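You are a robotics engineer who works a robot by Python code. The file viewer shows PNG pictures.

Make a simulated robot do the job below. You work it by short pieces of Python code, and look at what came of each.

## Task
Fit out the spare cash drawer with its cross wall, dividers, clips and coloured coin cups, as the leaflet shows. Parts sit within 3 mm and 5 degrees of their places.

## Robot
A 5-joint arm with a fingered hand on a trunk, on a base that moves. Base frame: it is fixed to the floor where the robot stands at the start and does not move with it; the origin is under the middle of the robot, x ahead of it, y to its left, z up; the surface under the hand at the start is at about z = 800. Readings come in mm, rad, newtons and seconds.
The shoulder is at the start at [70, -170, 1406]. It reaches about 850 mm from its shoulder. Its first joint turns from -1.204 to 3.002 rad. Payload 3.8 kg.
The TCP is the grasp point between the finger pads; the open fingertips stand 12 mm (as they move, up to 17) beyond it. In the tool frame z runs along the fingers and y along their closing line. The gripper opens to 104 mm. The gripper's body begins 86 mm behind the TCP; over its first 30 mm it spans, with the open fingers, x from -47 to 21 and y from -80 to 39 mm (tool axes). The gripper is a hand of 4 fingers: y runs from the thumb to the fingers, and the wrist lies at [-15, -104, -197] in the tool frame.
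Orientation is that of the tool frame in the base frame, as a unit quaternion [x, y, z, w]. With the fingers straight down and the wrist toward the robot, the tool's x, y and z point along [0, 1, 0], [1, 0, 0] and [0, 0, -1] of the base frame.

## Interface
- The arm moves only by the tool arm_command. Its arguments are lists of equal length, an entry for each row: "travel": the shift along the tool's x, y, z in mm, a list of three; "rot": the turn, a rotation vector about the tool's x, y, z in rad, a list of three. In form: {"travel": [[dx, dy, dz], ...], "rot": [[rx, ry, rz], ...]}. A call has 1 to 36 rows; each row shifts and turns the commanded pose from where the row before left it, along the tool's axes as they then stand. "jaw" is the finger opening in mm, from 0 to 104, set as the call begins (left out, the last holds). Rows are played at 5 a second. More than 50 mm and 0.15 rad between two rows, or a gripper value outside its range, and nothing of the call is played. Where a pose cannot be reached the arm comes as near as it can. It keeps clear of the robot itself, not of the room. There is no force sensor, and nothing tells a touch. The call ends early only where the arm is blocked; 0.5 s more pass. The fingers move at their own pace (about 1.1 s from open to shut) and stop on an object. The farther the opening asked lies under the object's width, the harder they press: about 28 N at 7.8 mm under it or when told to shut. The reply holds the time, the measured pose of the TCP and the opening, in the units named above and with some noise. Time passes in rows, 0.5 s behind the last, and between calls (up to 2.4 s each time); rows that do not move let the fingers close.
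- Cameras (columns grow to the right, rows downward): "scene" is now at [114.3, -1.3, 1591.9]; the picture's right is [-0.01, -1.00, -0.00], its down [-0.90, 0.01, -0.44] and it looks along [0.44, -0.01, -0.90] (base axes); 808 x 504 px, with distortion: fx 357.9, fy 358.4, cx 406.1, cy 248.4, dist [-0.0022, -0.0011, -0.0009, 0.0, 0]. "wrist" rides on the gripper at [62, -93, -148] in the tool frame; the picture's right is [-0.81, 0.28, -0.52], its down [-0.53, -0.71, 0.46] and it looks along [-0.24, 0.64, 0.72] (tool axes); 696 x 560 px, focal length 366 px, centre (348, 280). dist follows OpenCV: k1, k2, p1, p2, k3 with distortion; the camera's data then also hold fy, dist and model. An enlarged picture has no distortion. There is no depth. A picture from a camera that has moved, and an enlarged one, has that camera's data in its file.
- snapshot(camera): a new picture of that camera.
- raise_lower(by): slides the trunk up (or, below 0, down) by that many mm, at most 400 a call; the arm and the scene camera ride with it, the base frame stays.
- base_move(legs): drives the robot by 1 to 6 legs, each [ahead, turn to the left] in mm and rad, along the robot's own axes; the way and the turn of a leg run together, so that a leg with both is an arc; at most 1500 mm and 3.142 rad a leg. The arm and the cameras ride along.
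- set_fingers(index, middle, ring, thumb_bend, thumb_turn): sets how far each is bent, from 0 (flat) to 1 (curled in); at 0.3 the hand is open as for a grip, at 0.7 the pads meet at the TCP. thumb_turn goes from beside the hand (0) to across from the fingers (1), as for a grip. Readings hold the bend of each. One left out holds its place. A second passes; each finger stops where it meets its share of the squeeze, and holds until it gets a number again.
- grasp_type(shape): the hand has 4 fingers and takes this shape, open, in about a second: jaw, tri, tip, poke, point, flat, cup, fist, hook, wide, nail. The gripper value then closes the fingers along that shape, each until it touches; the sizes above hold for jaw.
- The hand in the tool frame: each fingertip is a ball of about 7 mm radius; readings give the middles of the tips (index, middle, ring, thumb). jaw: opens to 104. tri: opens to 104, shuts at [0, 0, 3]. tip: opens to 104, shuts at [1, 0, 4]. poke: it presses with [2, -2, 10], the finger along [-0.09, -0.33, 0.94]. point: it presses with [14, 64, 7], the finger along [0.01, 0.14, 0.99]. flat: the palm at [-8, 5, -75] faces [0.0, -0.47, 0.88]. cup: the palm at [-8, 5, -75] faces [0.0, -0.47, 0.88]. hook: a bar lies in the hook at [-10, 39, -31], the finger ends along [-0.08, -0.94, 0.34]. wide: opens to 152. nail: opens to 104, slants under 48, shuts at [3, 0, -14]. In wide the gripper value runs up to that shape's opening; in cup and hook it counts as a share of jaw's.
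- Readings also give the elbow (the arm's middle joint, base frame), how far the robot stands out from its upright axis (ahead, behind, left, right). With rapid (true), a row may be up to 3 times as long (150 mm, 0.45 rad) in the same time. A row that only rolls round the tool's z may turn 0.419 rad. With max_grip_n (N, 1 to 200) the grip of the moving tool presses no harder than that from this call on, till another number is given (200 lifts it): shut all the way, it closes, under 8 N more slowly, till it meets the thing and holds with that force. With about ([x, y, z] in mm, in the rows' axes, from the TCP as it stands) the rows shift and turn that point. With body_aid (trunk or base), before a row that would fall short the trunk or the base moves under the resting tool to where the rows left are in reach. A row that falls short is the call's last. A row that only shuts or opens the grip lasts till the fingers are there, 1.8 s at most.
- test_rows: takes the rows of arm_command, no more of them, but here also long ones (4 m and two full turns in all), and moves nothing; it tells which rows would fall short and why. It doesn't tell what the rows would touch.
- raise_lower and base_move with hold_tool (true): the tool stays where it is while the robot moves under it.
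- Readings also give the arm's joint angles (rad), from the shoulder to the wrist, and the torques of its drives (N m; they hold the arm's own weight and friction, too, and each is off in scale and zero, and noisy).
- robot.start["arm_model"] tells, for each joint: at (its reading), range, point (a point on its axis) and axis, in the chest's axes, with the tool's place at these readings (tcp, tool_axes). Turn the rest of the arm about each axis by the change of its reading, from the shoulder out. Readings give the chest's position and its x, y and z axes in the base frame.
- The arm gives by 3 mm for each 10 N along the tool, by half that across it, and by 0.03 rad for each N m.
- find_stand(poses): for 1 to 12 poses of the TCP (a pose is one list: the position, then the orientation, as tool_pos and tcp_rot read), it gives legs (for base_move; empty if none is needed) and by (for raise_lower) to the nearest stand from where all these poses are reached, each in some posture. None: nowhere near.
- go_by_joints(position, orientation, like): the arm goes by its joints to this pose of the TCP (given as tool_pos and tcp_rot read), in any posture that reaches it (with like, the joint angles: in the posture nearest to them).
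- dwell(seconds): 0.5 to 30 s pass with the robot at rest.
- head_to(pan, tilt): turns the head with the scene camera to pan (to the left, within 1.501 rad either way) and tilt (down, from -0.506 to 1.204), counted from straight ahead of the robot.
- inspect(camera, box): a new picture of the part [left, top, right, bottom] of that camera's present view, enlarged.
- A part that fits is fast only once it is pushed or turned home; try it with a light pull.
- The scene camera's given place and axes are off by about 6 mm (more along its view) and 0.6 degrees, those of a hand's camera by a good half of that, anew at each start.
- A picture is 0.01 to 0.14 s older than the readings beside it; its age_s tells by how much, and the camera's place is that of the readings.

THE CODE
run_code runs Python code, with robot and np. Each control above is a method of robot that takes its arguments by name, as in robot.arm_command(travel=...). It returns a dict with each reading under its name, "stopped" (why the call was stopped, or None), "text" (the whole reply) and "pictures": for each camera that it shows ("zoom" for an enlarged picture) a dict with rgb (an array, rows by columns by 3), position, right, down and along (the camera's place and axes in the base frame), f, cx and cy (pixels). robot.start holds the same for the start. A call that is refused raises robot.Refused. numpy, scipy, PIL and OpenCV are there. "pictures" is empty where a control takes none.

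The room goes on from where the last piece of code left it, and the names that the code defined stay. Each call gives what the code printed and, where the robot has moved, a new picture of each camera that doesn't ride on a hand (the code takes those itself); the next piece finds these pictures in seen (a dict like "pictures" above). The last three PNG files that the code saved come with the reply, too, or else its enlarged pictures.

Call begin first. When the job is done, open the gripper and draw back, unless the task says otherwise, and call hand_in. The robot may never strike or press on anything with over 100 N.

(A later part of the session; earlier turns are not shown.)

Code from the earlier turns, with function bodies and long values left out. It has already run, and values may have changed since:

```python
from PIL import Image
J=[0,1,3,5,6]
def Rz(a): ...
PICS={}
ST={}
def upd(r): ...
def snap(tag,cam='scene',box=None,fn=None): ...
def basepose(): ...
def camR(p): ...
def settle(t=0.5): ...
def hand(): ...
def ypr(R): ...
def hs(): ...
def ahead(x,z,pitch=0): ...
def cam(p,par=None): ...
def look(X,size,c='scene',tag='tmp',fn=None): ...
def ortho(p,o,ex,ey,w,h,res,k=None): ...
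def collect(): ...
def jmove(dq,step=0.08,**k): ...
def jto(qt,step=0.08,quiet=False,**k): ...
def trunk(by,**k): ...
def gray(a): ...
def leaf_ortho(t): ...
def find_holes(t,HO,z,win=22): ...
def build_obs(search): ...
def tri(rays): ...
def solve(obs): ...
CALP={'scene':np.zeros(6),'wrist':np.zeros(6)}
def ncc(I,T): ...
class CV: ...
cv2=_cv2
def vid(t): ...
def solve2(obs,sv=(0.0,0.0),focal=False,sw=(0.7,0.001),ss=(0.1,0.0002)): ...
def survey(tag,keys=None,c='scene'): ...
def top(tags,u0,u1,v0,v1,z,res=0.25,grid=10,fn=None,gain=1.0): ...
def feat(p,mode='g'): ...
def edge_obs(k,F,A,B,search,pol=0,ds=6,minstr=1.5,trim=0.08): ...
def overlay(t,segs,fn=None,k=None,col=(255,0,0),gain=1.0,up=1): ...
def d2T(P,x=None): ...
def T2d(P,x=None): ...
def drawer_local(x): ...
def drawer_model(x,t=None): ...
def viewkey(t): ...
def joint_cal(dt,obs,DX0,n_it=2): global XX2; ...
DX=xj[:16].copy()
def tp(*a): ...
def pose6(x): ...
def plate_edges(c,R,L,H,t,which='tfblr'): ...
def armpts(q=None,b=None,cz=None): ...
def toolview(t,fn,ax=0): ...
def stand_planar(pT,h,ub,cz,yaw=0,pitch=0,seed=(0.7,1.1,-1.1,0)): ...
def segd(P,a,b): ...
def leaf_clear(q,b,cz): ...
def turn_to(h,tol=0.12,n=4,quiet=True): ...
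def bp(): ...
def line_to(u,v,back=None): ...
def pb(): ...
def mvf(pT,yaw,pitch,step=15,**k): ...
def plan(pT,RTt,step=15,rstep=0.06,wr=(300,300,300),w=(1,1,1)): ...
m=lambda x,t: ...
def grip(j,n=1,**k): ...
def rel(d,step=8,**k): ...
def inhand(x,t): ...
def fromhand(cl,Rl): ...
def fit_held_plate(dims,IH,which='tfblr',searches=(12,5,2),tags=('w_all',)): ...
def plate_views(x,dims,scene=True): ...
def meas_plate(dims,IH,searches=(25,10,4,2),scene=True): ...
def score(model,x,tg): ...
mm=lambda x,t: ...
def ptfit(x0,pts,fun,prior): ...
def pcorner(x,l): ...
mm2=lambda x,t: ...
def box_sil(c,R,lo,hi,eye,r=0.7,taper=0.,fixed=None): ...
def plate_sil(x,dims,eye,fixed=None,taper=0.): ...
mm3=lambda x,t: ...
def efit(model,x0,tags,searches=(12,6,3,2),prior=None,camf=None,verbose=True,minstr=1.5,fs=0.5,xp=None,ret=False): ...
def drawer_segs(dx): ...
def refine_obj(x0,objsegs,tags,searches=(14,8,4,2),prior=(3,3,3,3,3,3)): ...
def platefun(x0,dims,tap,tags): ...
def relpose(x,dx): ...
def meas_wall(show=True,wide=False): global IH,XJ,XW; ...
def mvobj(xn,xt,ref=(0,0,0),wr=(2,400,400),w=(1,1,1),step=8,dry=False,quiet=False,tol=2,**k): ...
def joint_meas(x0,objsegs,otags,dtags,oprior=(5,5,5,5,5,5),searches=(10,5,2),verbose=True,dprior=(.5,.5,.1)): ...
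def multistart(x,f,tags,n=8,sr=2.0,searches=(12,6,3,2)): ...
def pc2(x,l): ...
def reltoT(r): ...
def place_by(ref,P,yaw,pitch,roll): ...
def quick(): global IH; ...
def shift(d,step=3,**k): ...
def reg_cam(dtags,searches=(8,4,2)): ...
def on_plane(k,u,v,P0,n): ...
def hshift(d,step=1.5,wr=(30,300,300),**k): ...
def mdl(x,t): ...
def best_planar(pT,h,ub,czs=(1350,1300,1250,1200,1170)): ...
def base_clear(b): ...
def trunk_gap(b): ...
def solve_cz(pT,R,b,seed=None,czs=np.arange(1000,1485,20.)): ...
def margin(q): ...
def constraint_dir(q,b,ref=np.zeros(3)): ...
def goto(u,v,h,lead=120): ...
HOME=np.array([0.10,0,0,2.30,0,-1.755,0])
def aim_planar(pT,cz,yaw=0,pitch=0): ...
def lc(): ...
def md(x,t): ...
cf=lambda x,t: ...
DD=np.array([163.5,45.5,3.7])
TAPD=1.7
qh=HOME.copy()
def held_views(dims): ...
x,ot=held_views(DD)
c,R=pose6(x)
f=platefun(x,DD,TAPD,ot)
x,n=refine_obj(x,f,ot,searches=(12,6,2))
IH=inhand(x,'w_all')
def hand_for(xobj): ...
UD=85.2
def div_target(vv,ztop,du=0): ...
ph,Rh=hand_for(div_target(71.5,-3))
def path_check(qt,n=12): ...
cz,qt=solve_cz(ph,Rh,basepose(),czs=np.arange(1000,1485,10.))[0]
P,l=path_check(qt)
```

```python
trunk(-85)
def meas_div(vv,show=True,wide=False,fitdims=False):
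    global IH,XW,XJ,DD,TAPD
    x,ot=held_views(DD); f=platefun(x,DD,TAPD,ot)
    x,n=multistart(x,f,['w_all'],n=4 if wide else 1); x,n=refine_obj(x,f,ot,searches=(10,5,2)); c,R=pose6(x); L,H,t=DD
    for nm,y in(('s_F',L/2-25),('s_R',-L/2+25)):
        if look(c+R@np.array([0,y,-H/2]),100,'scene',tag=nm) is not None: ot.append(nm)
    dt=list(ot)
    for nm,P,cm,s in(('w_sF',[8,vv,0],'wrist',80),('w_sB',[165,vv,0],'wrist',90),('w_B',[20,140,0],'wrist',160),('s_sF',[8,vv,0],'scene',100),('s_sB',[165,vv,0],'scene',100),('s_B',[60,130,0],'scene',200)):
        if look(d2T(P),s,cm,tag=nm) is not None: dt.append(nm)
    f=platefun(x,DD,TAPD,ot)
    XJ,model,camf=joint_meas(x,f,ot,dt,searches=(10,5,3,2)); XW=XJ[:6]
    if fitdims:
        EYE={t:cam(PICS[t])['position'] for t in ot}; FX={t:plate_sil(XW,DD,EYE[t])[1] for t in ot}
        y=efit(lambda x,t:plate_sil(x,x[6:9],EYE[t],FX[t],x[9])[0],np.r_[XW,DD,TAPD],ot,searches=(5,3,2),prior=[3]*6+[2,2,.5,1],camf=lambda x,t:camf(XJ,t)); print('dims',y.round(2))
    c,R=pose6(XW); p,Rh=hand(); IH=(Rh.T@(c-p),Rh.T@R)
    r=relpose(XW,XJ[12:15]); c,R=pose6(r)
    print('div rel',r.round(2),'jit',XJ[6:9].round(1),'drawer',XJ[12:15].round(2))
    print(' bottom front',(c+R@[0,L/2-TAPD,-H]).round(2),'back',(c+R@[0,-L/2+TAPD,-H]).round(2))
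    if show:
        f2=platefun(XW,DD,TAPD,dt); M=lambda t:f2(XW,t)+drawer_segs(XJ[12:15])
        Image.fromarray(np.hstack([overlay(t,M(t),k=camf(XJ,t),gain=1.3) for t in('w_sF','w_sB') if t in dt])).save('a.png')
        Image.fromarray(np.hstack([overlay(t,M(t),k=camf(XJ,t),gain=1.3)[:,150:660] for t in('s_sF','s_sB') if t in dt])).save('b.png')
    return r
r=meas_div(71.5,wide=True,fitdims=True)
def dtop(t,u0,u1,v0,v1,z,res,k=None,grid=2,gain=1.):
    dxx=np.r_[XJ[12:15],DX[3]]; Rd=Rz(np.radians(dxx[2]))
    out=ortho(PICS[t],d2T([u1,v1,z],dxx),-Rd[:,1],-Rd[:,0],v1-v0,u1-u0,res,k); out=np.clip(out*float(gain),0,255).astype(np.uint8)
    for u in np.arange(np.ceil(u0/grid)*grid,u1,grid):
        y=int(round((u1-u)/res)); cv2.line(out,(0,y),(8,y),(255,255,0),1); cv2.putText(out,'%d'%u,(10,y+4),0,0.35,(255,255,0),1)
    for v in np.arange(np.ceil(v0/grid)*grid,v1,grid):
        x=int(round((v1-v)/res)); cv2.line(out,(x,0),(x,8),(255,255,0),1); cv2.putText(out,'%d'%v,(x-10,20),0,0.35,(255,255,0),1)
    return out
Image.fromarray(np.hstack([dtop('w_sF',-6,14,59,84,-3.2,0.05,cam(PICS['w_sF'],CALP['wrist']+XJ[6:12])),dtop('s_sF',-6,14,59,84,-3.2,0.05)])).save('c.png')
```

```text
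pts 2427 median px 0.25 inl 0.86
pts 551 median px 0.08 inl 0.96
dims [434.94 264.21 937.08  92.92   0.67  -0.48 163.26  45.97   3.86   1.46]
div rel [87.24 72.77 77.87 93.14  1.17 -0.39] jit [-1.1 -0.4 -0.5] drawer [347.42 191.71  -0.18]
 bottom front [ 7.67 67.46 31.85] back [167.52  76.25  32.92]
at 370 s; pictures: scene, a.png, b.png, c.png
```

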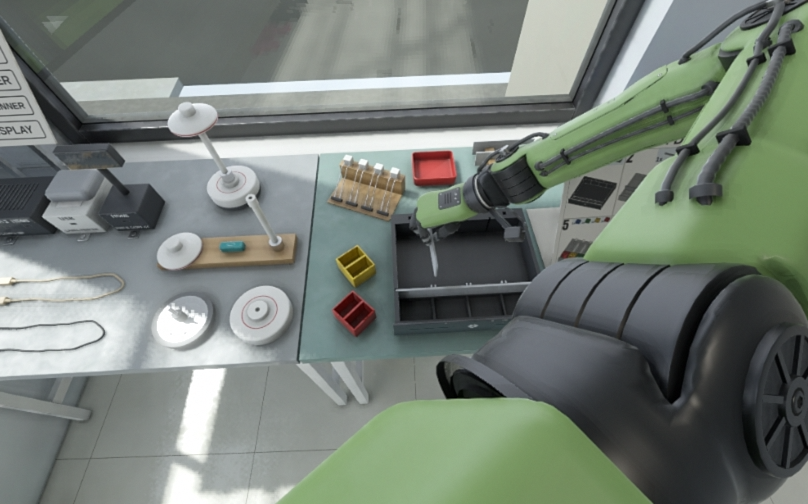

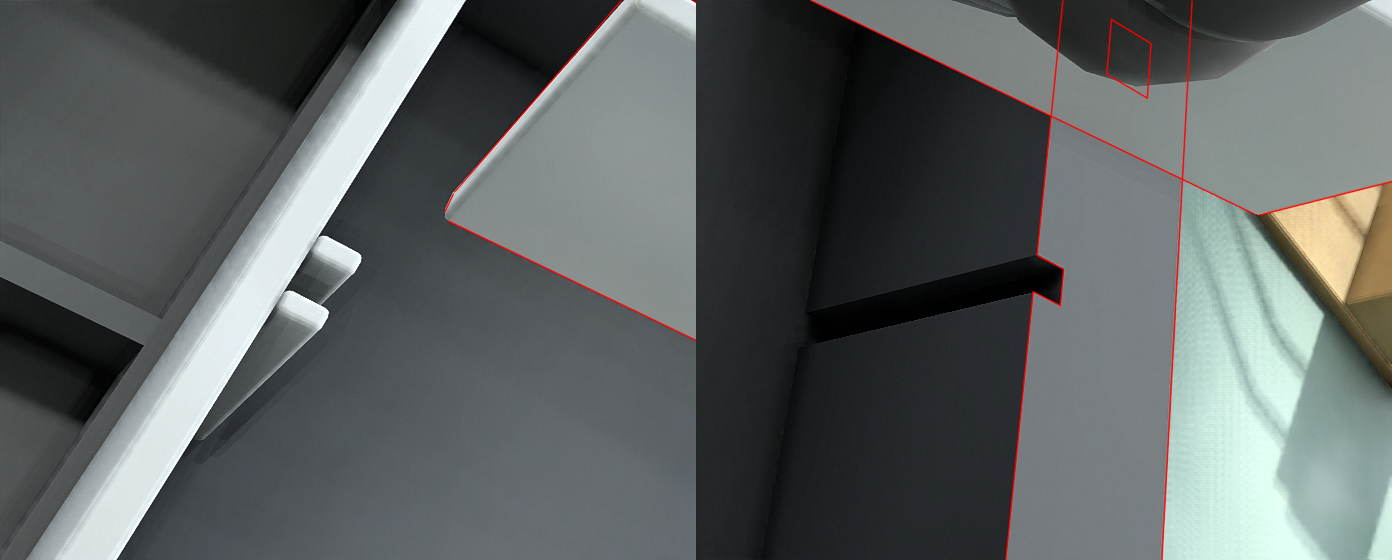

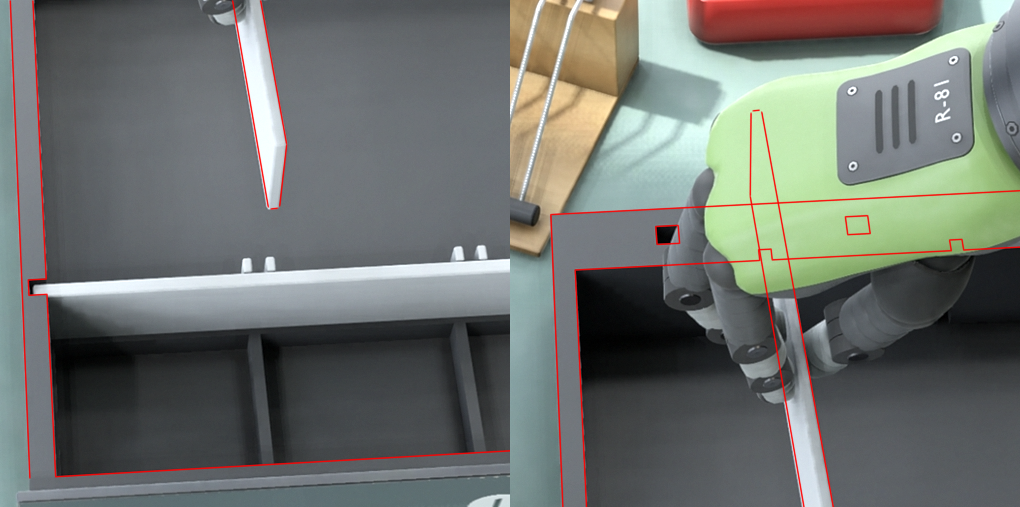

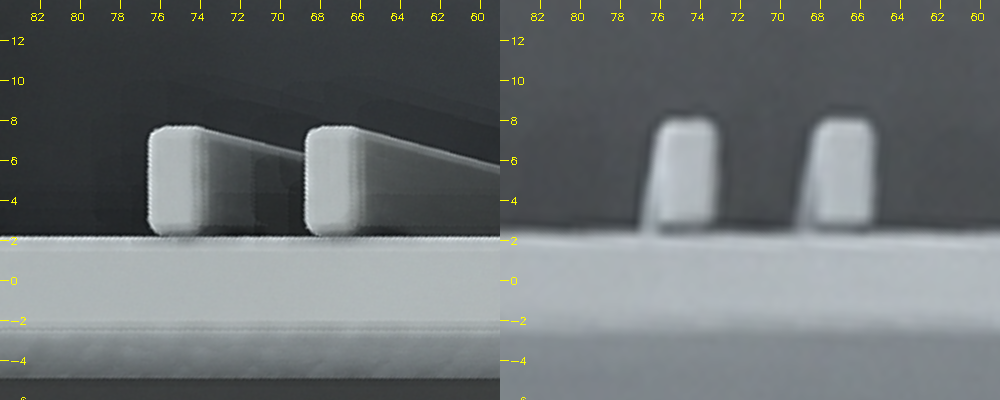

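```python
DD=np.array([163.3,46.0,3.8]); TAPD=1.5
def mv6(xn,xt,ref=(0,0,0),step=3,safe=True,ztol=0.6,wr=(300,300,300)):
    "arm for place and turn, trunk for height; the rise comes first"
    q,ep,er=mvobj(xn,xt,ref=ref,wr=wr,w=(1,1,0.003),dry=True,quiet=True)
    dz=-ep[2]; c,R=pose6(xn); ct,Rt=pose6(xt)
    print(' mv6 trunk %.1f'%dz,'resid',ep[:2].round(2),er.round(2),'marg %.2f'%margin(q))
    if np.abs(ep[:2]).max()>0.5 or np.abs(er).max()>0.5: print('NOT FEASIBLE'); return False
    if dz>ztol: 
        trunk(dz); xn=xn.copy(); xn[2]+=dz
    mvobj(xn,xt,ref=ref,wr=wr,w=(1,1,0.003),quiet=True,tol=1e9,step=step)
    if dz<-ztol: trunk(dz)
    return True
BC=np.array([0,0,-46.])
def div_goal(vv,zb,yaw=90.2,dv=-0.3): return reltoT(place_by(BC,[84.9,vv+dv,zb],yaw,0,0))
mv6(XW,div_goal(71.5,10),ref=BC); r=meas_div(71.5,show=False)
mv6(XW,div_goal(71.5,4),ref=BC); r=meas_div(71.5); print(ST['fingertips'])
```

```text
mv6 trunk -19.2 resid [-0. -0.] [ 0. -0. -0.] marg 0.29
pts 2255 median px 0.25 inl 0.9
div rel [85.15 70.19 55.19 89.74 -0.44 -0.48] jit [-1.   0.   0.6] drawer [347.43 191.67  -0.17]
 bottom front [ 5.39 70.9   8.52] back [165.68  70.18   9.86]
 mv6 trunk -6.2 resid [-0. -0.] [ 0. -0. -0.] marg 0.28
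pts 2251 median px 0.25 inl 0.9
div rel [84.95 70.54 50.56 90.21 -0.   -0.09] jit [-0.9 -1.7  0.5] drawer [347.49 191.61  -0.18]
 bottom front [ 4.87 70.26  4.43] back [165.17  70.83   4.69]
[[11.0, 4.1, 3.8], [-9.0, 6.2, 3.6], [-25.3, -4.5, -65.3], [-0.3, -8.2, 3.1]]
at 376 s; pictures: scene, a.png, b.png
```

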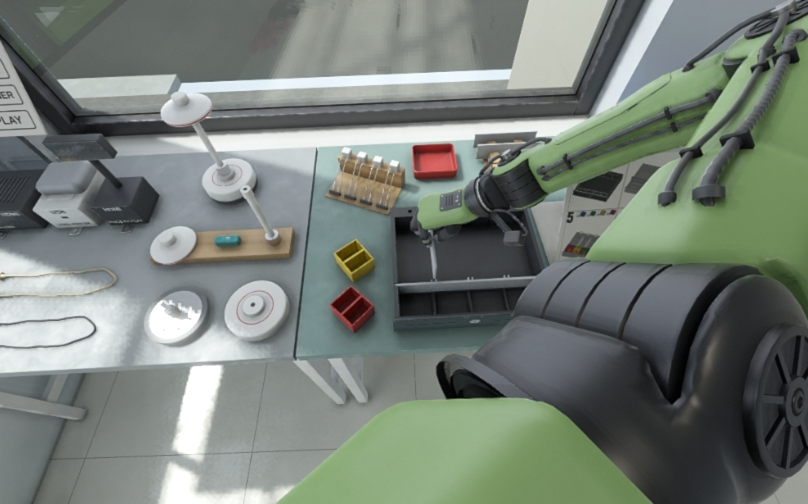

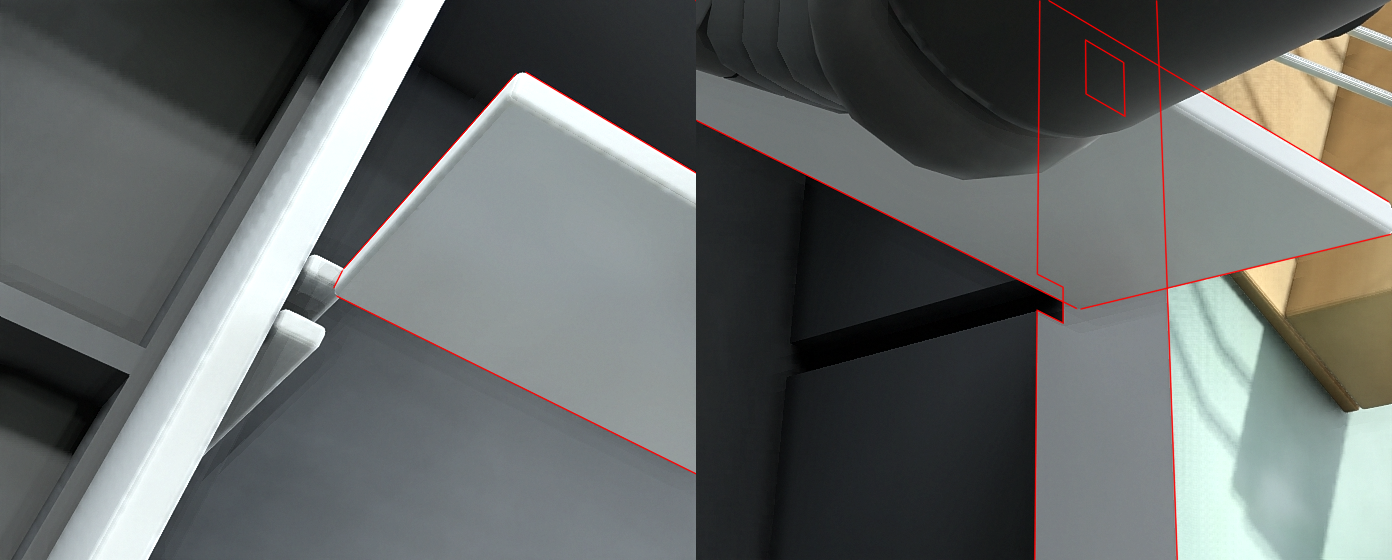

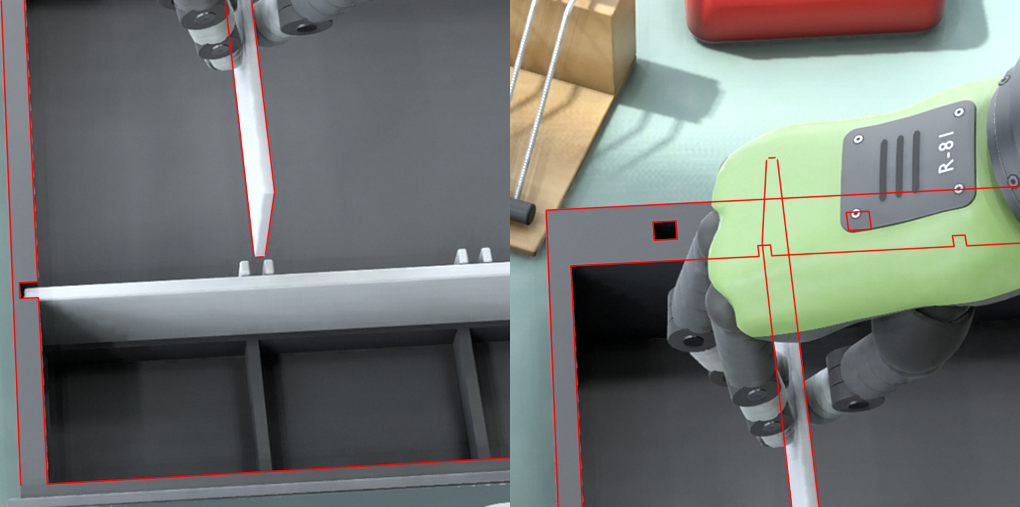

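```python
def div_align(vv,zb=3,n=4,tol=0.3,front=-0.6):
    global r
    for i in range(n):
        c,R=pose6(r); F=c+R@[0,80,-46]; B=c+R@[0,-80,-46]
        err=max(abs(F[1]-vv-front),abs(B[1]-vv),abs((F[0]+B[0])/2-84.9)/2.5,abs(r[4])/3,abs(r[5])/3)
        if err<tol and min(F[2],B[2])<zb+2.5: print('aligned',round(err,2)); return True
        mv6(XW,div_goal(vv,zb,yaw=90-np.degrees(front/160),dv=front/2),ref=BC,ztol=1.0); r=meas_div(vv,show=False)
    return False
if div_align(71.5):
    c,R=pose6(r); trunk(-((c+R@BC)[2]+8)); r=meas_div(71.5); print(ST['fingertips'])
```

```text
mv6 trunk -2.2 resid [-0. -0.] [ 0. -0. -0.] marg 0.28
pts 2214 median px 0.25 inl 0.89
div rel [85.78 71.66 48.51 90.58 -0.64  1.61] jit [-0.3 -0.7  0.5] drawer [347.51 191.63  -0.17]
 bottom front [ 4.37 71.33  4.77] back [164.6   72.99   0.28]
 mv6 trunk 1.4 resid [0. 0.] [-0.  0. -0.] marg 0.28
pts 2207 median px 0.25 inl 0.9
div rel [84.47 71.33 48.86 90.06 -0.14  0.16] jit [-0.3  0.7  1.2] drawer [347.47 191.61  -0.18]
 bottom front [ 4.19 71.36  3.08] back [164.49  71.54   2.64]
 mv6 trunk 0.1 resid [0. 0.] [-0.  0. -0.] marg 0.28
pts 2211 median px 0.25 inl 0.9
div rel [84.43 71.26 48.9  90.07 -0.15  0.17] jit [-0.2  0.7  1.2] drawer [347.52 191.62  -0.18]
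 bottom front [ 4.14 71.29  3.15] back [164.44  71.48   2.66]
 mv6 trunk -0.0 resid [-0. -0.] [ 0. -0.  0.] marg 0.28
pts 2206 median px 0.25 inl 0.9
div rel [84.44 71.25 48.89 90.06 -0.15  0.17] jit [-0.3  0.7  1.1] drawer [347.48 191.59  -0.18]
 bottom front [ 4.16 71.28  3.12] back [164.46  71.45   2.65]
at 382 s; pictures: scene, 1540_zoom.png, 1542_zoom.png, 1544_zoom.png
```

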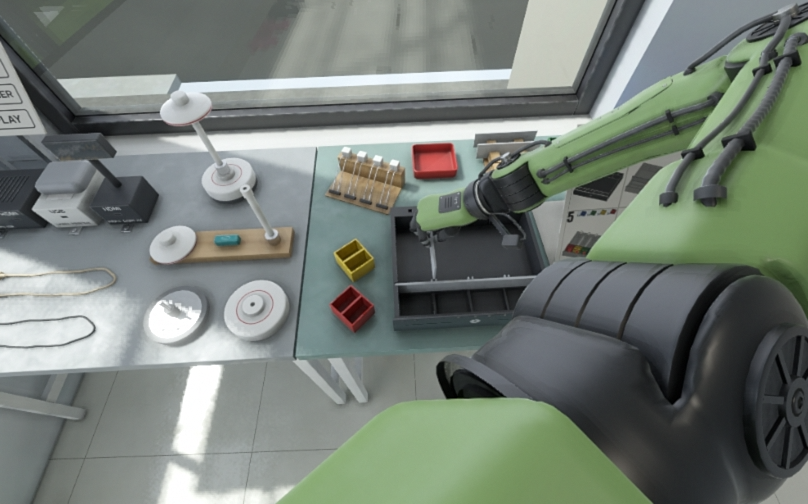

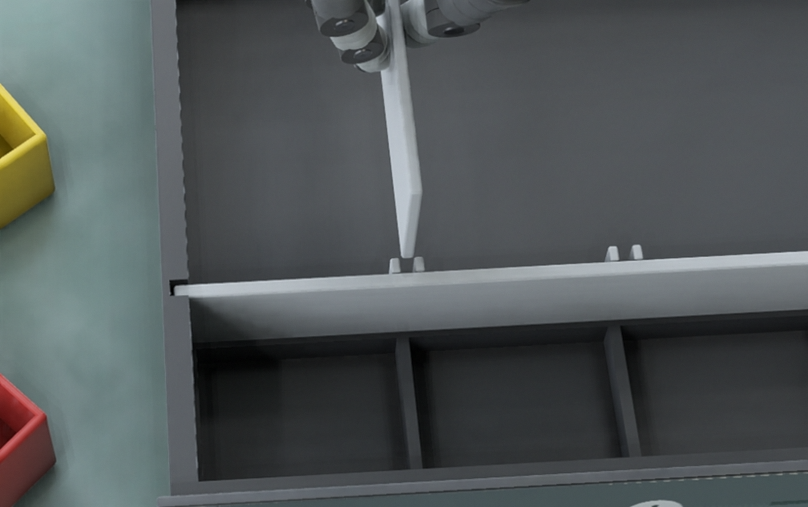

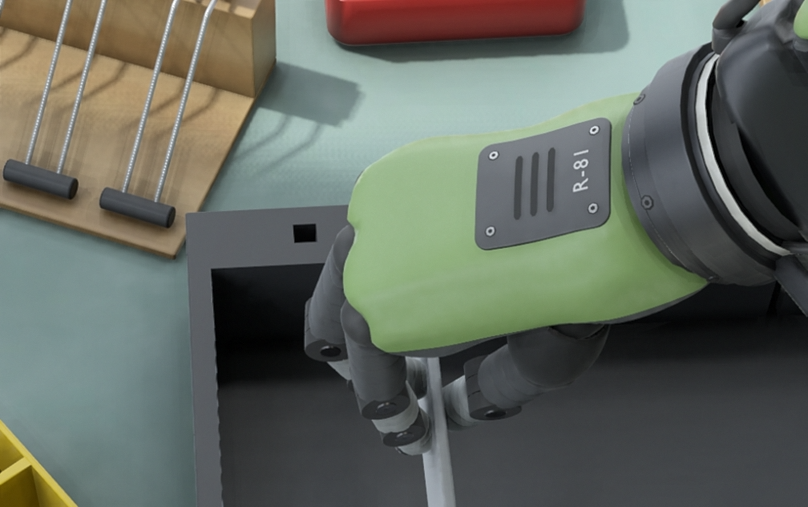

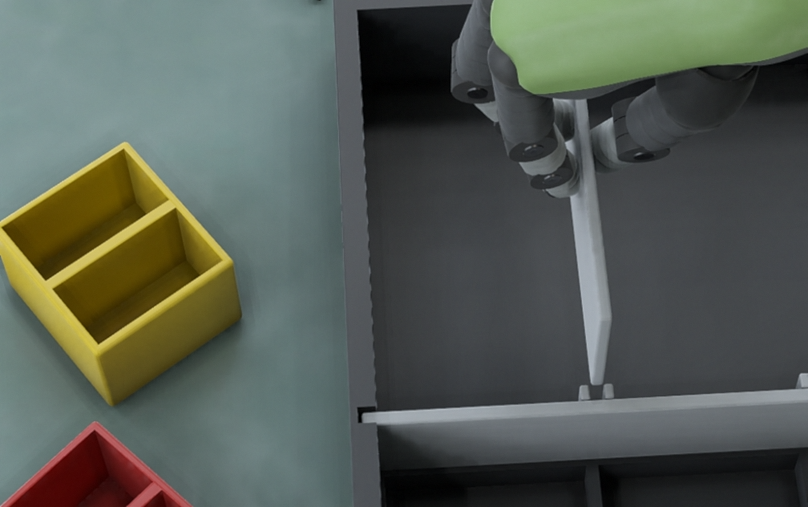

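```python
trunk(-11); r=meas_div(71.5); print(ST['fingertips'])
```

```text
pts 2221 median px 0.25 inl 0.89
div rel [85.37 71.52 38.3  90.21 -0.08  0.16] jit [-0.4  0.8 -0.3] drawer [347.55 191.67  -0.17]
 bottom front [ 5.09 71.29 -7.48] back [165.39  71.89  -7.92]
[[10.1, 4.1, 3.7], [-9.0, 6.2, 3.6], [-25.3, -4.5, -65.3], [-0.2, -8.9, 3.6]]
at 383 s; pictures: scene, a.png, b.png
```

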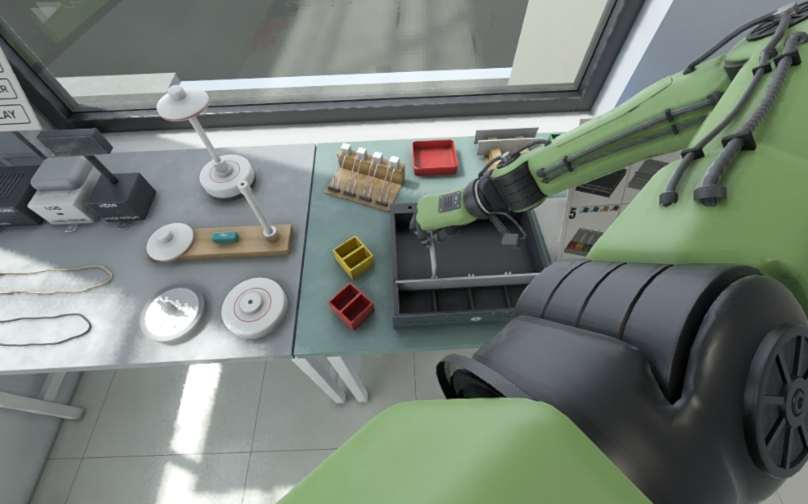

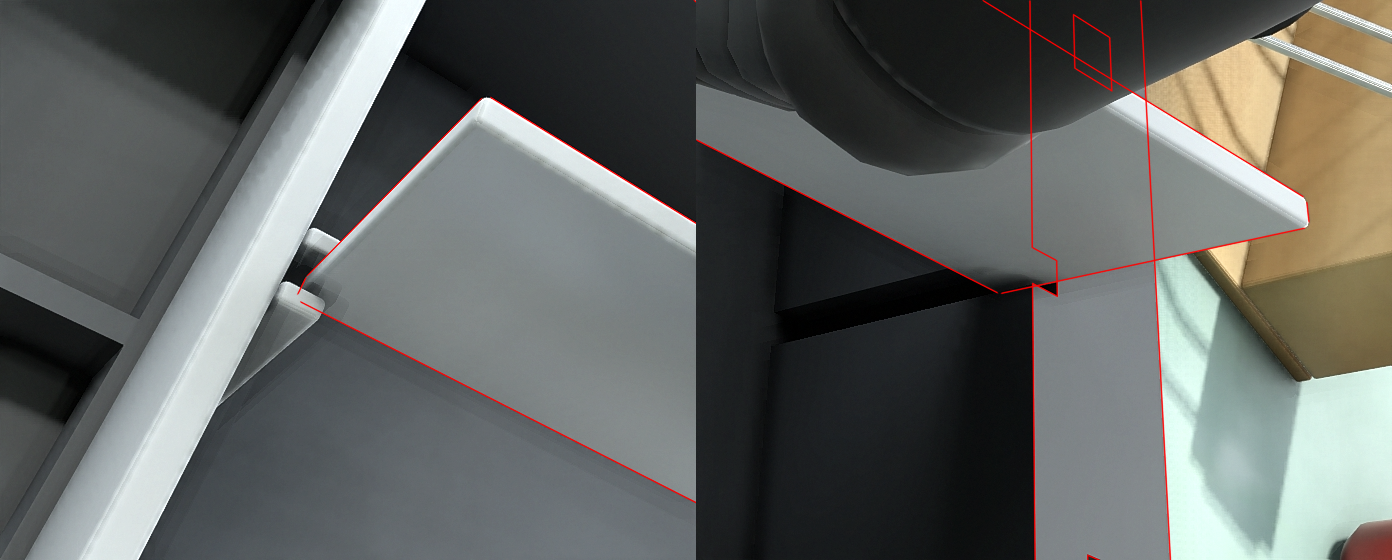

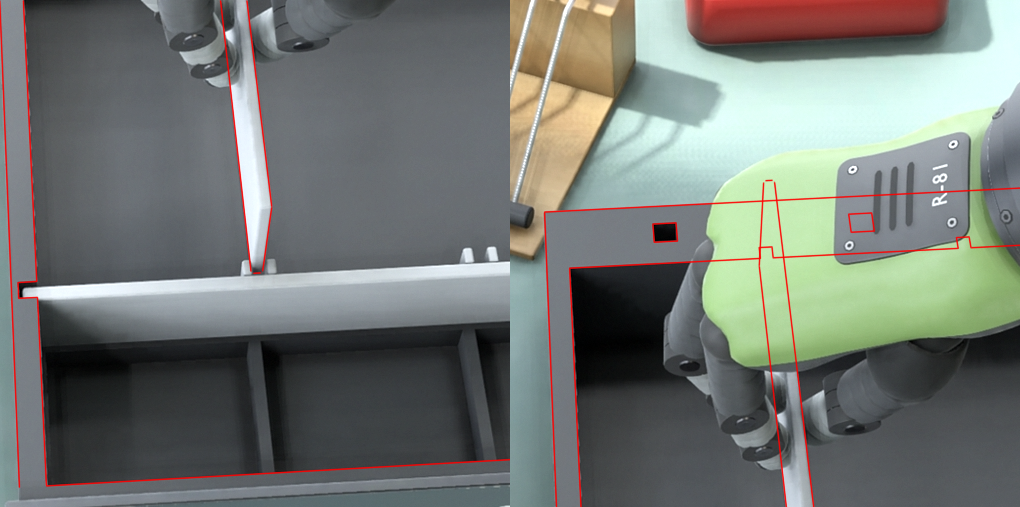

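```python
trunk(-20); r=meas_div(71.5,show=False)
if abs(r[5])<2 and r[2]<21:
    trunk(-(r[2]+2.0)); r=meas_div(71.5); print(ST['fingertips'],ST['joint torques'])
```

```text
pts 2147 median px 0.25 inl 0.9
div rel [84.87 71.14 16.89 90.34  0.36  0.97] jit [-0.3 -0.1 -1.2] drawer [347.56 191.58  -0.14]
 bottom front [  3.95  70.38 -27.75] back [164.23  71.32 -30.46]
pts 2390 median px 0.21 inl 0.92
div rel [83.35 70.93 -0.94 90.25  0.08  0.94] jit [ 0.1 -0.5  0.3] drawer [347.56 191.57  -0.15]
 bottom front [  2.46  70.52 -45.62] back [162.74  71.22 -48.25]
[[10.1, 4.1, 3.7], [-9.1, 7.4, 3.9], [-25.3, -4.5, -65.3], [0.5, -8.2, 3.0]] [7.18, 5.51, 0.01, 1.68, 0.16, 0.4, -0.01]
at 386 s; pictures: scene, a.png, b.png
```

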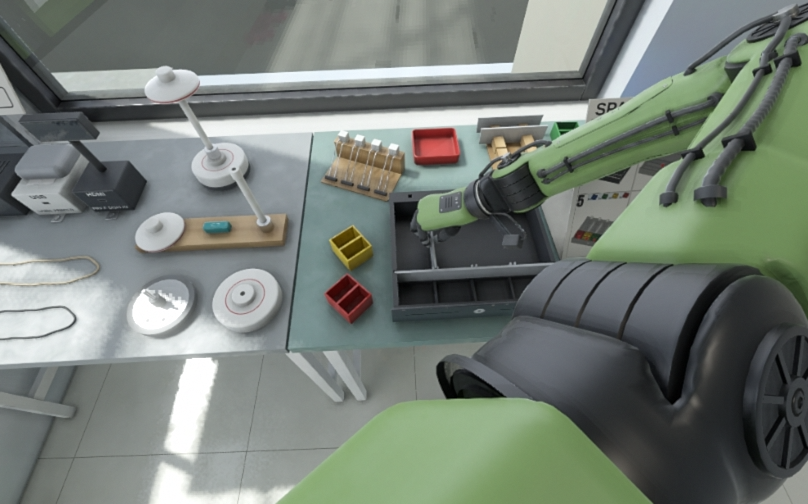

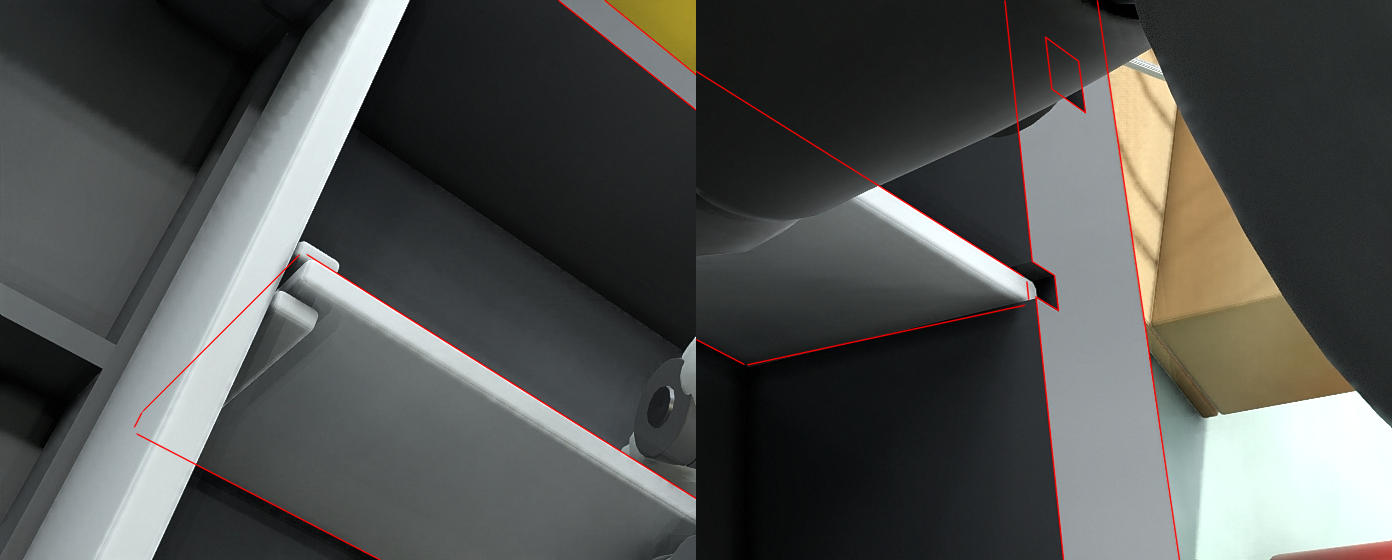

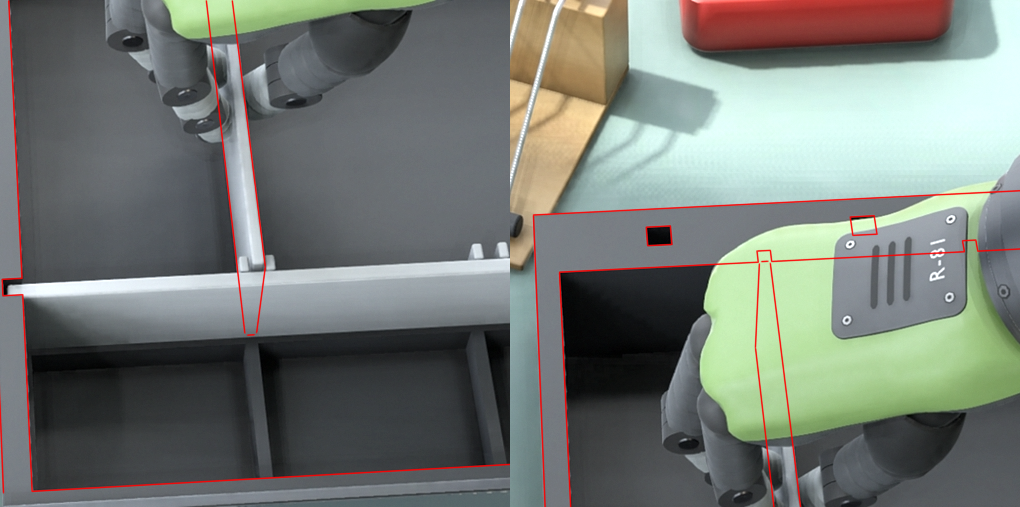

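```python
trunk(-1.5); grip(15); trunk(60)
def check_div(vv):
    for nm,P,cm,s in(('w_sF',[12,vv,-3],'wrist',70),('w_sB',[160,vv,-3],'wrist',80),('w_B',[20,140,0],'wrist',160),('w_M',[85,vv,-3],'wrist',170),('s_sF',[30,vv,0],'scene',100),('s_B',[60,130,0],'scene',200)): look(d2T(P),s,cm,tag=nm)
    snap('w_all','wrist'); X,camf=reg_cam(['w_sF','w_sB','w_B','w_M','w_all','s_sF','s_B']); dxx=np.r_[X[12:15],DX[3]]
    def mdl(x,t):
        zf,zb,vf,vb=x; L=lambda a,b:(d2T(a,dxx),d2T(b,dxx),0)
        e=cam(PICS[t])['position']; side=1 if T2d(e)[1]<vv else -1
        return [L([9,vf+side*1.7,zf-.2],[162,vb+side*1.7,zb-.2])]
    x=efit(mdl,[-3,-3,vv-0.4,vv],['w_sF','w_sB','w_M'],camf=lambda x,t:camf(X,t),searches=(8,4,2),prior=[5,5,.05,.05]); print('top front, back z',x.round(2),'drawer',X[12:15])
    Image.fromarray(np.hstack([overlay(t,mdl(x,t),k=camf(X,t),gain=1.2) for t in('w_sF','w_sB')])).save('a.png')
check_div(71.5)
```

```text
open 13.9 [0.64, 0.64, 0.95, 0.65, 1.0] [[9.1, 14.5, 4.4], [-7.7, 14.9, 4.0], [-25.5, -6.5, -55.7], [0.1, -15.8, 3.0]]
pts 1047 median px 0.32 inl 0.89
pts 181 median px 0.14 inl 0.96
top front, back z [-1.4  -1.62 71.1  71.5 ] drawer [347.611 191.622  -0.158]
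at 391 s; pictures: scene, a.png
```

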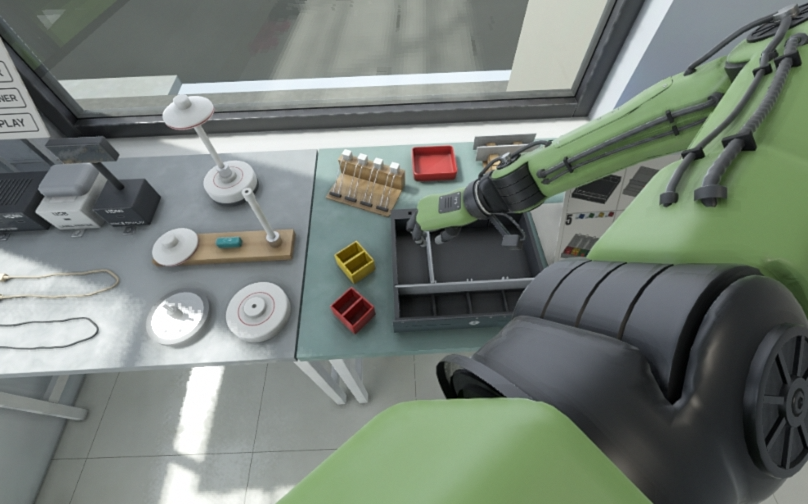

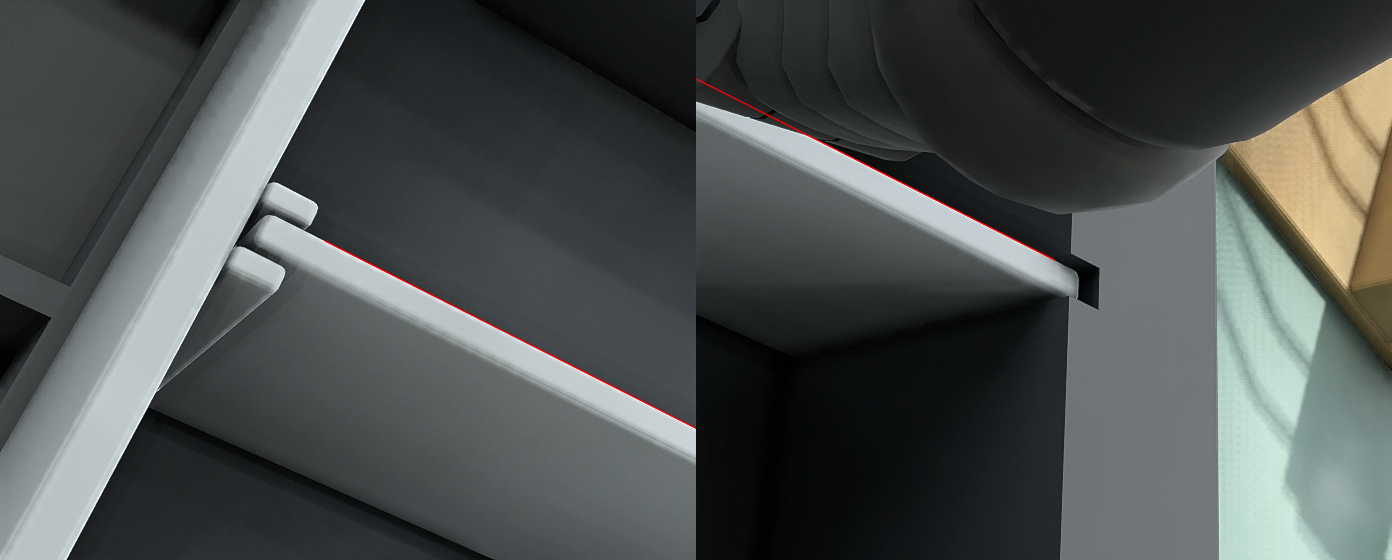

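```python
def to_home(q7_=-0.2,cz=1410):
    trunk(cz-ST['chest position'][2]); qh=HOME.copy(); qh[6]=q7_; P,l=path_check(qh)
    assert P[:,2].min()>960 and l>20
    jto(qh)
to_home()
for ub,cz in((10,1220),(15,1220),(15,1200)):
    q,bt,e=stand_planar(np.array([728,43,846.]),-10,ub,cz); print(ub,cz,q[J],bt,round(e,3),leaf_clear(q,bt,cz).round(),base_clear(bt).round(),trunk_gap(bt).round())
q,bt,e=stand_planar(np.array([728,43,846.]),-10,15,1220)
upd(robot.head_to(pan=-0.25,tilt=0.75))
turn_to(0,tol=3,n=1)
goto(bt[0],bt[1],-10); hs()
```

```text
path: tcp min [ 380.  253. 1016.] max [ 495.  440. 1066.] leaflet gap 191
hand T [ 379.1  439.2 1064.5] ypr [45.58  0.76 -6.9 ] open 13.9 q [ 0.098  0.     2.297 -1.752 -0.202] base [-78.2 304.6] 36.32 chest z 1411.2
10 1220 [ 0.977  0.     0.657 -0.977 -0.219] [ 10.    334.551  -0.175] 0.0 [123.  16.  57. 146. 200. 124.] 45.0 73.0
15 1220 [ 0.946  0.     0.721 -1.009 -0.219] [ 15.    333.667  -0.175] 0.0 [119.  16.  57. 146. 200. 124.] 41.0 68.0
15 1200 [ 0.949  0.     0.785 -1.077 -0.219] [ 15.    333.659  -0.175] 0.0 [111.  17.  57. 146. 200. 124.] 41.0 68.0
base [ 15.4 335.5] -9.97
hand T [ 430.3   97.3 1065.1] ypr [-0.75  0.71 -6.94] open 13.9 q [ 0.098  0.     2.295 -1.749 -0.204] base [ 15.4 335.5] -9.97 chest z 1410.1
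at 418 s; pictures: scene
```

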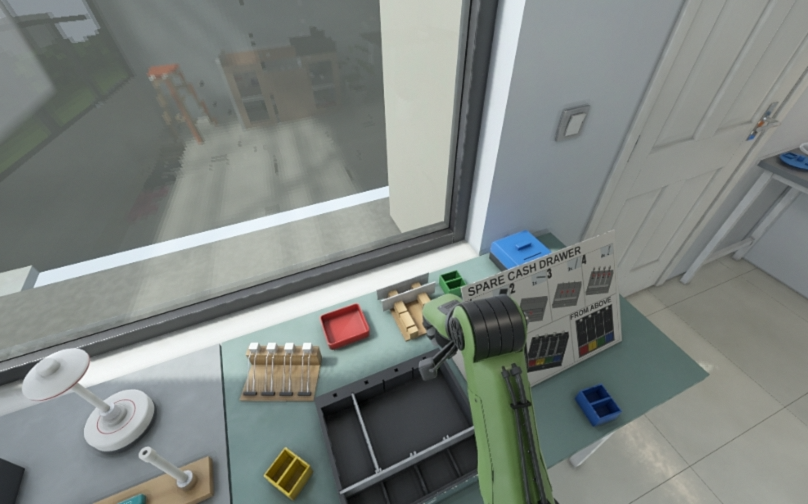

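```python
def reach_div(u,v,cz):
    h,q=aim_planar(np.array([u,v,846.]),cz,-0.15); print(h,q[J]); turn_to(h,tol=0.2)
    trunk(1300-ST['chest position'][2])
    s=np.tan(np.radians(-h))
    mvf([630,v+(u-630)*s,925+1300-cz],-0.15,0); lc()
    trunk(cz-ST['chest position'][2])
    mvf([u,v,895],-0.15,0); lc()
    snap('w_all','wrist'); look([u,100,835],90,'wrist',tag='w_L'); look([u,-40,835],100,'wrist',tag='w_R')
    x0=np.r_[u,31.8,853.8,-0.15,0,0]; tg=['w_all','w_L','w_R']
    EYE={t:cam(PICS[t])['position'] for t in tg}; FX={t:[k for k in plate_sil(x0,DD,EYE[t])[1] if not(k[0]==1 and k[2]==-1)] for t in tg}
    f=lambda x,t:plate_sil(x,DD,EYE[t],FX[t],TAPD)[0]
    x=efit(f,x0,tg,searches=(20,10,4,2),prior=[3,3,.05,.5,.5,.1]); print(x.round(2))
    Image.fromarray(np.hstack([overlay(t,f(x,t)) for t in('w_all','w_L')])).save('a.png'); return x
xd=reach_div(728,43,1220)
```

```text
-10.141076714270508 [ 0.948  0.     0.717 -1.007 -0.219]
 resid [ 0.  0. -0.] [-0.  0. -0.]
hand T [ 629.    60.3 1003.2] ypr [-0.43  0.13 -7.61] open 13.9 q [ 0.665  0.005  1.553 -1.56  -0.213] base [ 14.9 336.3] -9.97 chest z 1302.5
leaflet gaps [173.  93.  47.  57.  64.  92.]
 resid [-0. -0.  0.] [ 0. -0.  0.]
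hand T [728.6  44.9 894.2] ypr [ 0.12 -0.18 -7.72] open 13.9 q [ 0.967  0.     0.859 -1.164 -0.222] base [ 15.2 335.4] -9.97 chest z 1217.0
leaflet gaps [118.  18.  60. 127. 178. 112.]
pts 241 median px 0.2 inl 0.9
[726.85  32.52 853.84   0.04   1.55  -0.18]
at 429 s; pictures: scene, a.png
```

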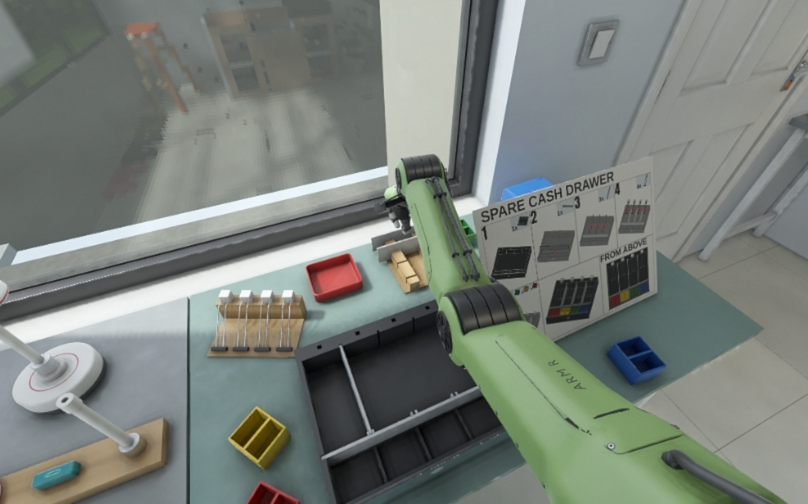

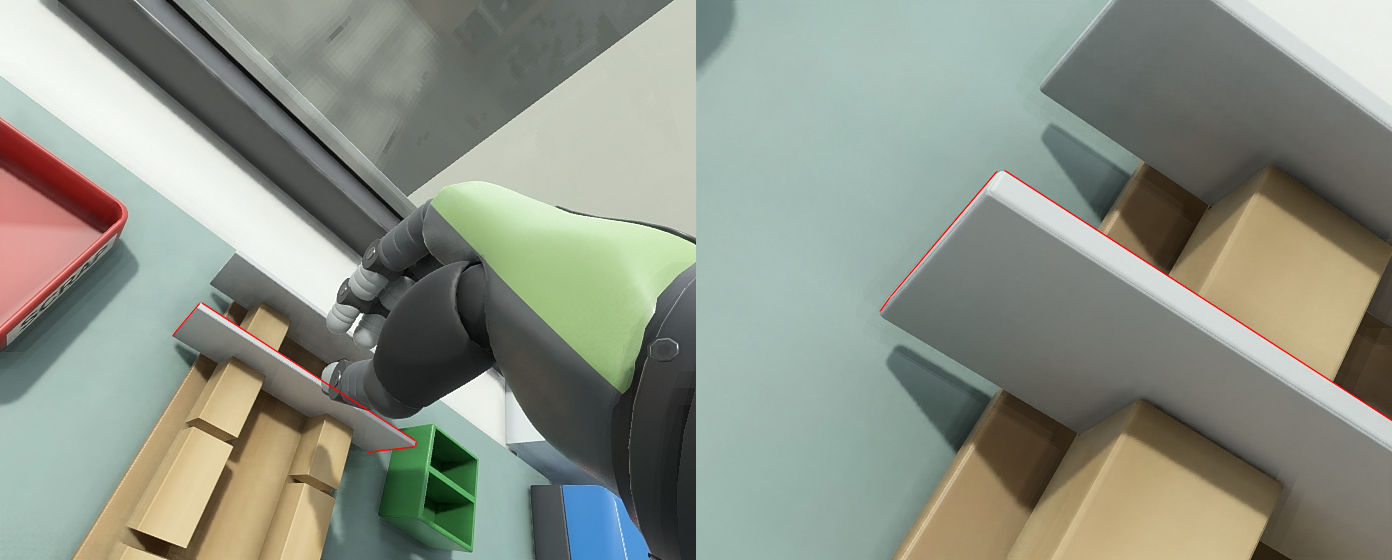

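```python
look([740,-105,830],140,'wrist',tag='G1'); snap('G1all','wrist')
def take_div(u,v):
    global IH
    mvf([u,v,846],-0.15,0,step=7); lc()
    grip(0,max_grip_n=11)
    snap('w_all','wrist'); IH=inhand(np.r_[u,31.8,853.8,-0.15,0,0],'w_all')
    trunk(25); snap('w_all','wrist'); x=fromhand(*IH); overlay('w_all',platefun(x,DD,TAPD,['w_all'])(x,'w_all'),'a.png')
    trunk(60); look([740,-105,830],140,'wrist',tag='G_%d'%u)
    trunk(1390-ST['chest position'][2]); turn_to(10,tol=2,n=1); settle()
    qh=HOME.copy(); qh[6]=-0.2; path_check(qh); jto(qh)
    x,ot=held_views(DD); f=platefun(x,DD,TAPD,ot)
    x,n=multistart(x,f,['w_all'],n=6); x,n=refine_obj(x,f,ot,searches=(12,6,2)); IH=inhand(x,'w_all'); print(x,n)
    Image.fromarray(np.hstack([overlay(t,f(x,t)) for t in('w_L','w_R')])).save('b.png')
take_div(727.5,43)
```

```text
resid [-0. -0.  0.] [ 0. -0.  0.]
hand T [727.7  43.1 847.4] ypr [ 0.03  0.19 -7.73] open 13.9 q [ 0.951  0.002  0.723 -1.019 -0.222] base [ 15.2 335.4] -9.97 chest z 1217.0
leaflet gaps [118.  17.  59. 147. 201. 125.]
open 0.0 [0.7, 0.7, 1.0, 0.7, 1.0] [[10.1, 6.1, 3.5], [-7.8, 6.4, 2.6], [-24.8, -4.1, -65.3], [-0.1, -7.6, 3.4]]
path: tcp min [ 485.  255. 1011.] max [ 785.  305. 1045.] leaflet gap 205
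hand T [ 486.7  253.9 1046.7] ypr [19.22  0.76 -6.9 ] open 0.2 q [ 0.103 -0.002  2.297 -1.758 -0.202] base [ 16.3 336. ] 10.01 chest z 1390.4
[ 491.422  243.66  1055.895   20.792    3.375    1.397] 393
at 449 s; pictures: scene, a.png, b.png
```

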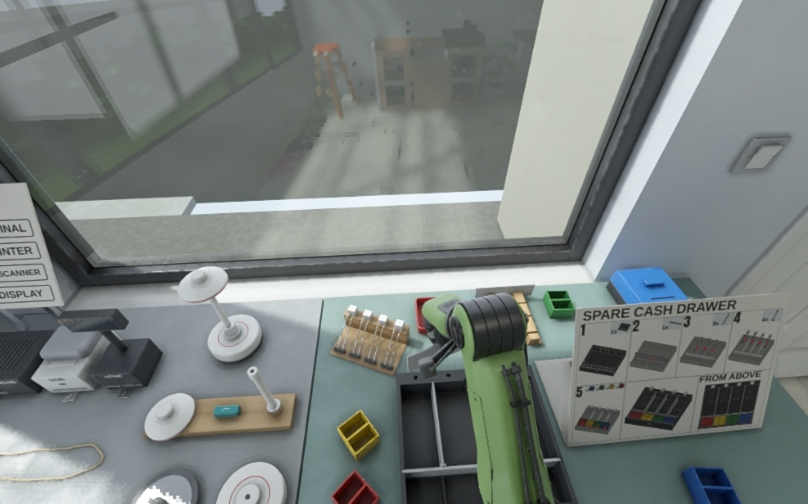

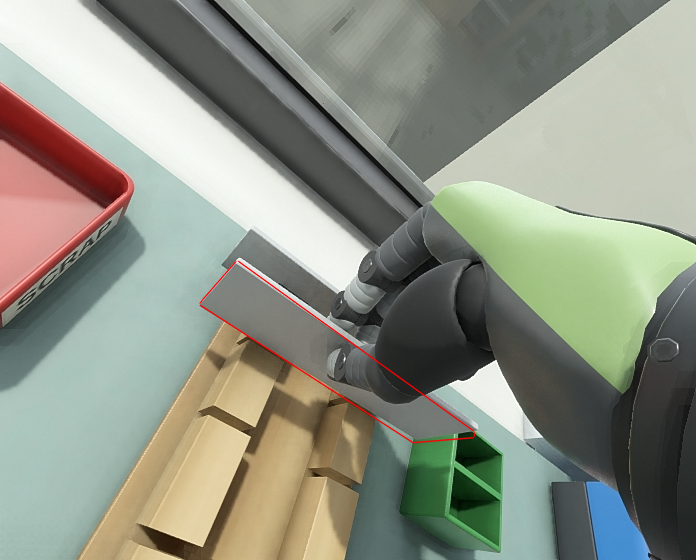

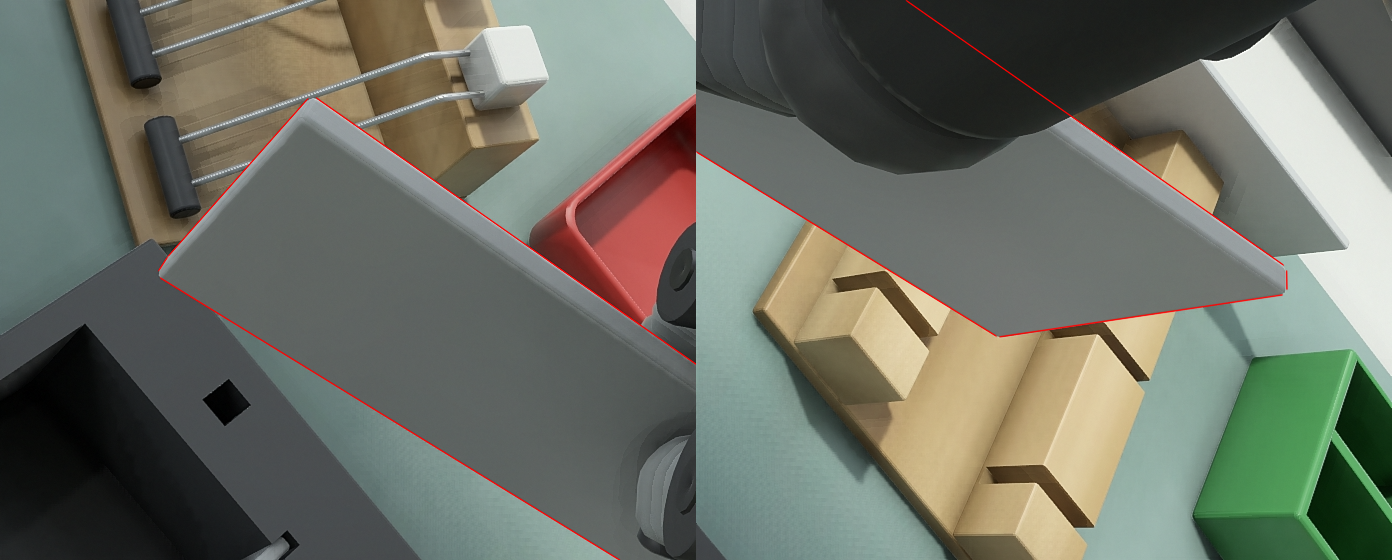

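```python
def go_place(vv,ub=-78,off=41,h=36):
    upd(robot.base_move(legs=[[-40,0]])); upd(robot.dwell(seconds=0.5))
    line_to(ub,191.8+vv+off,back=True); turn_to(h,tol=1,n=2); settle(); pb()
    trunk(1410-ST['chest position'][2])
    ph,Rh=hand_for(div_target(vv,-3)); cz,qt=solve_cz(ph,Rh,basepose(),czs=np.arange(1000,1485,10.))[0]; print(round(cz),qt[J],margin(qt))
    P,l=path_check(qt); assert P[:,2].min()>970 and l>25
    jto(qt); upd(robot.head_to(pan=-0.7,tilt=1.0)); settle()
    trunk(cz+82-ST['chest position'][2])
go_place(0)
r=meas_div(0,wide=True)
Image.fromarray(np.hstack([dtop('w_sF',-6,14,-12,13,-2.4,0.05,cam(PICS['w_sF'],CALP['wrist']+XJ[6:12])),dtop('s_sF',-6,14,-12,13,-2.4,0.05)])).save('c.png')
```

```text
base [-78.7 232.7] 36.05
1237 [-0.895  1.8    2.007  0.026  1.001] 0.2566555451526552
path: tcp min [ 380.  173. 1019.] max [ 505.  367. 1066.] leaflet gap 123
hand T [ 422.1  190.8 1020. ] ypr [88.45 -2.56 -8.23] open 0.0 q [-0.897  1.799  2.009  0.026  0.997] base [-77.2 232.8] 36.04 chest z 1409.9
pts 2331 median px 0.17 inl 0.96
div rel [87.3   0.08 78.59 91.22  0.81  0.9 ] jit [-0.4 -0.9  0.6] drawer [347.64 191.68  -0.18]
 bottom front [ 6.47 -2.28 33.86] back [166.72   1.1   31.34]
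at 471 s; pictures: scene, a.png, b.png, c.png
```

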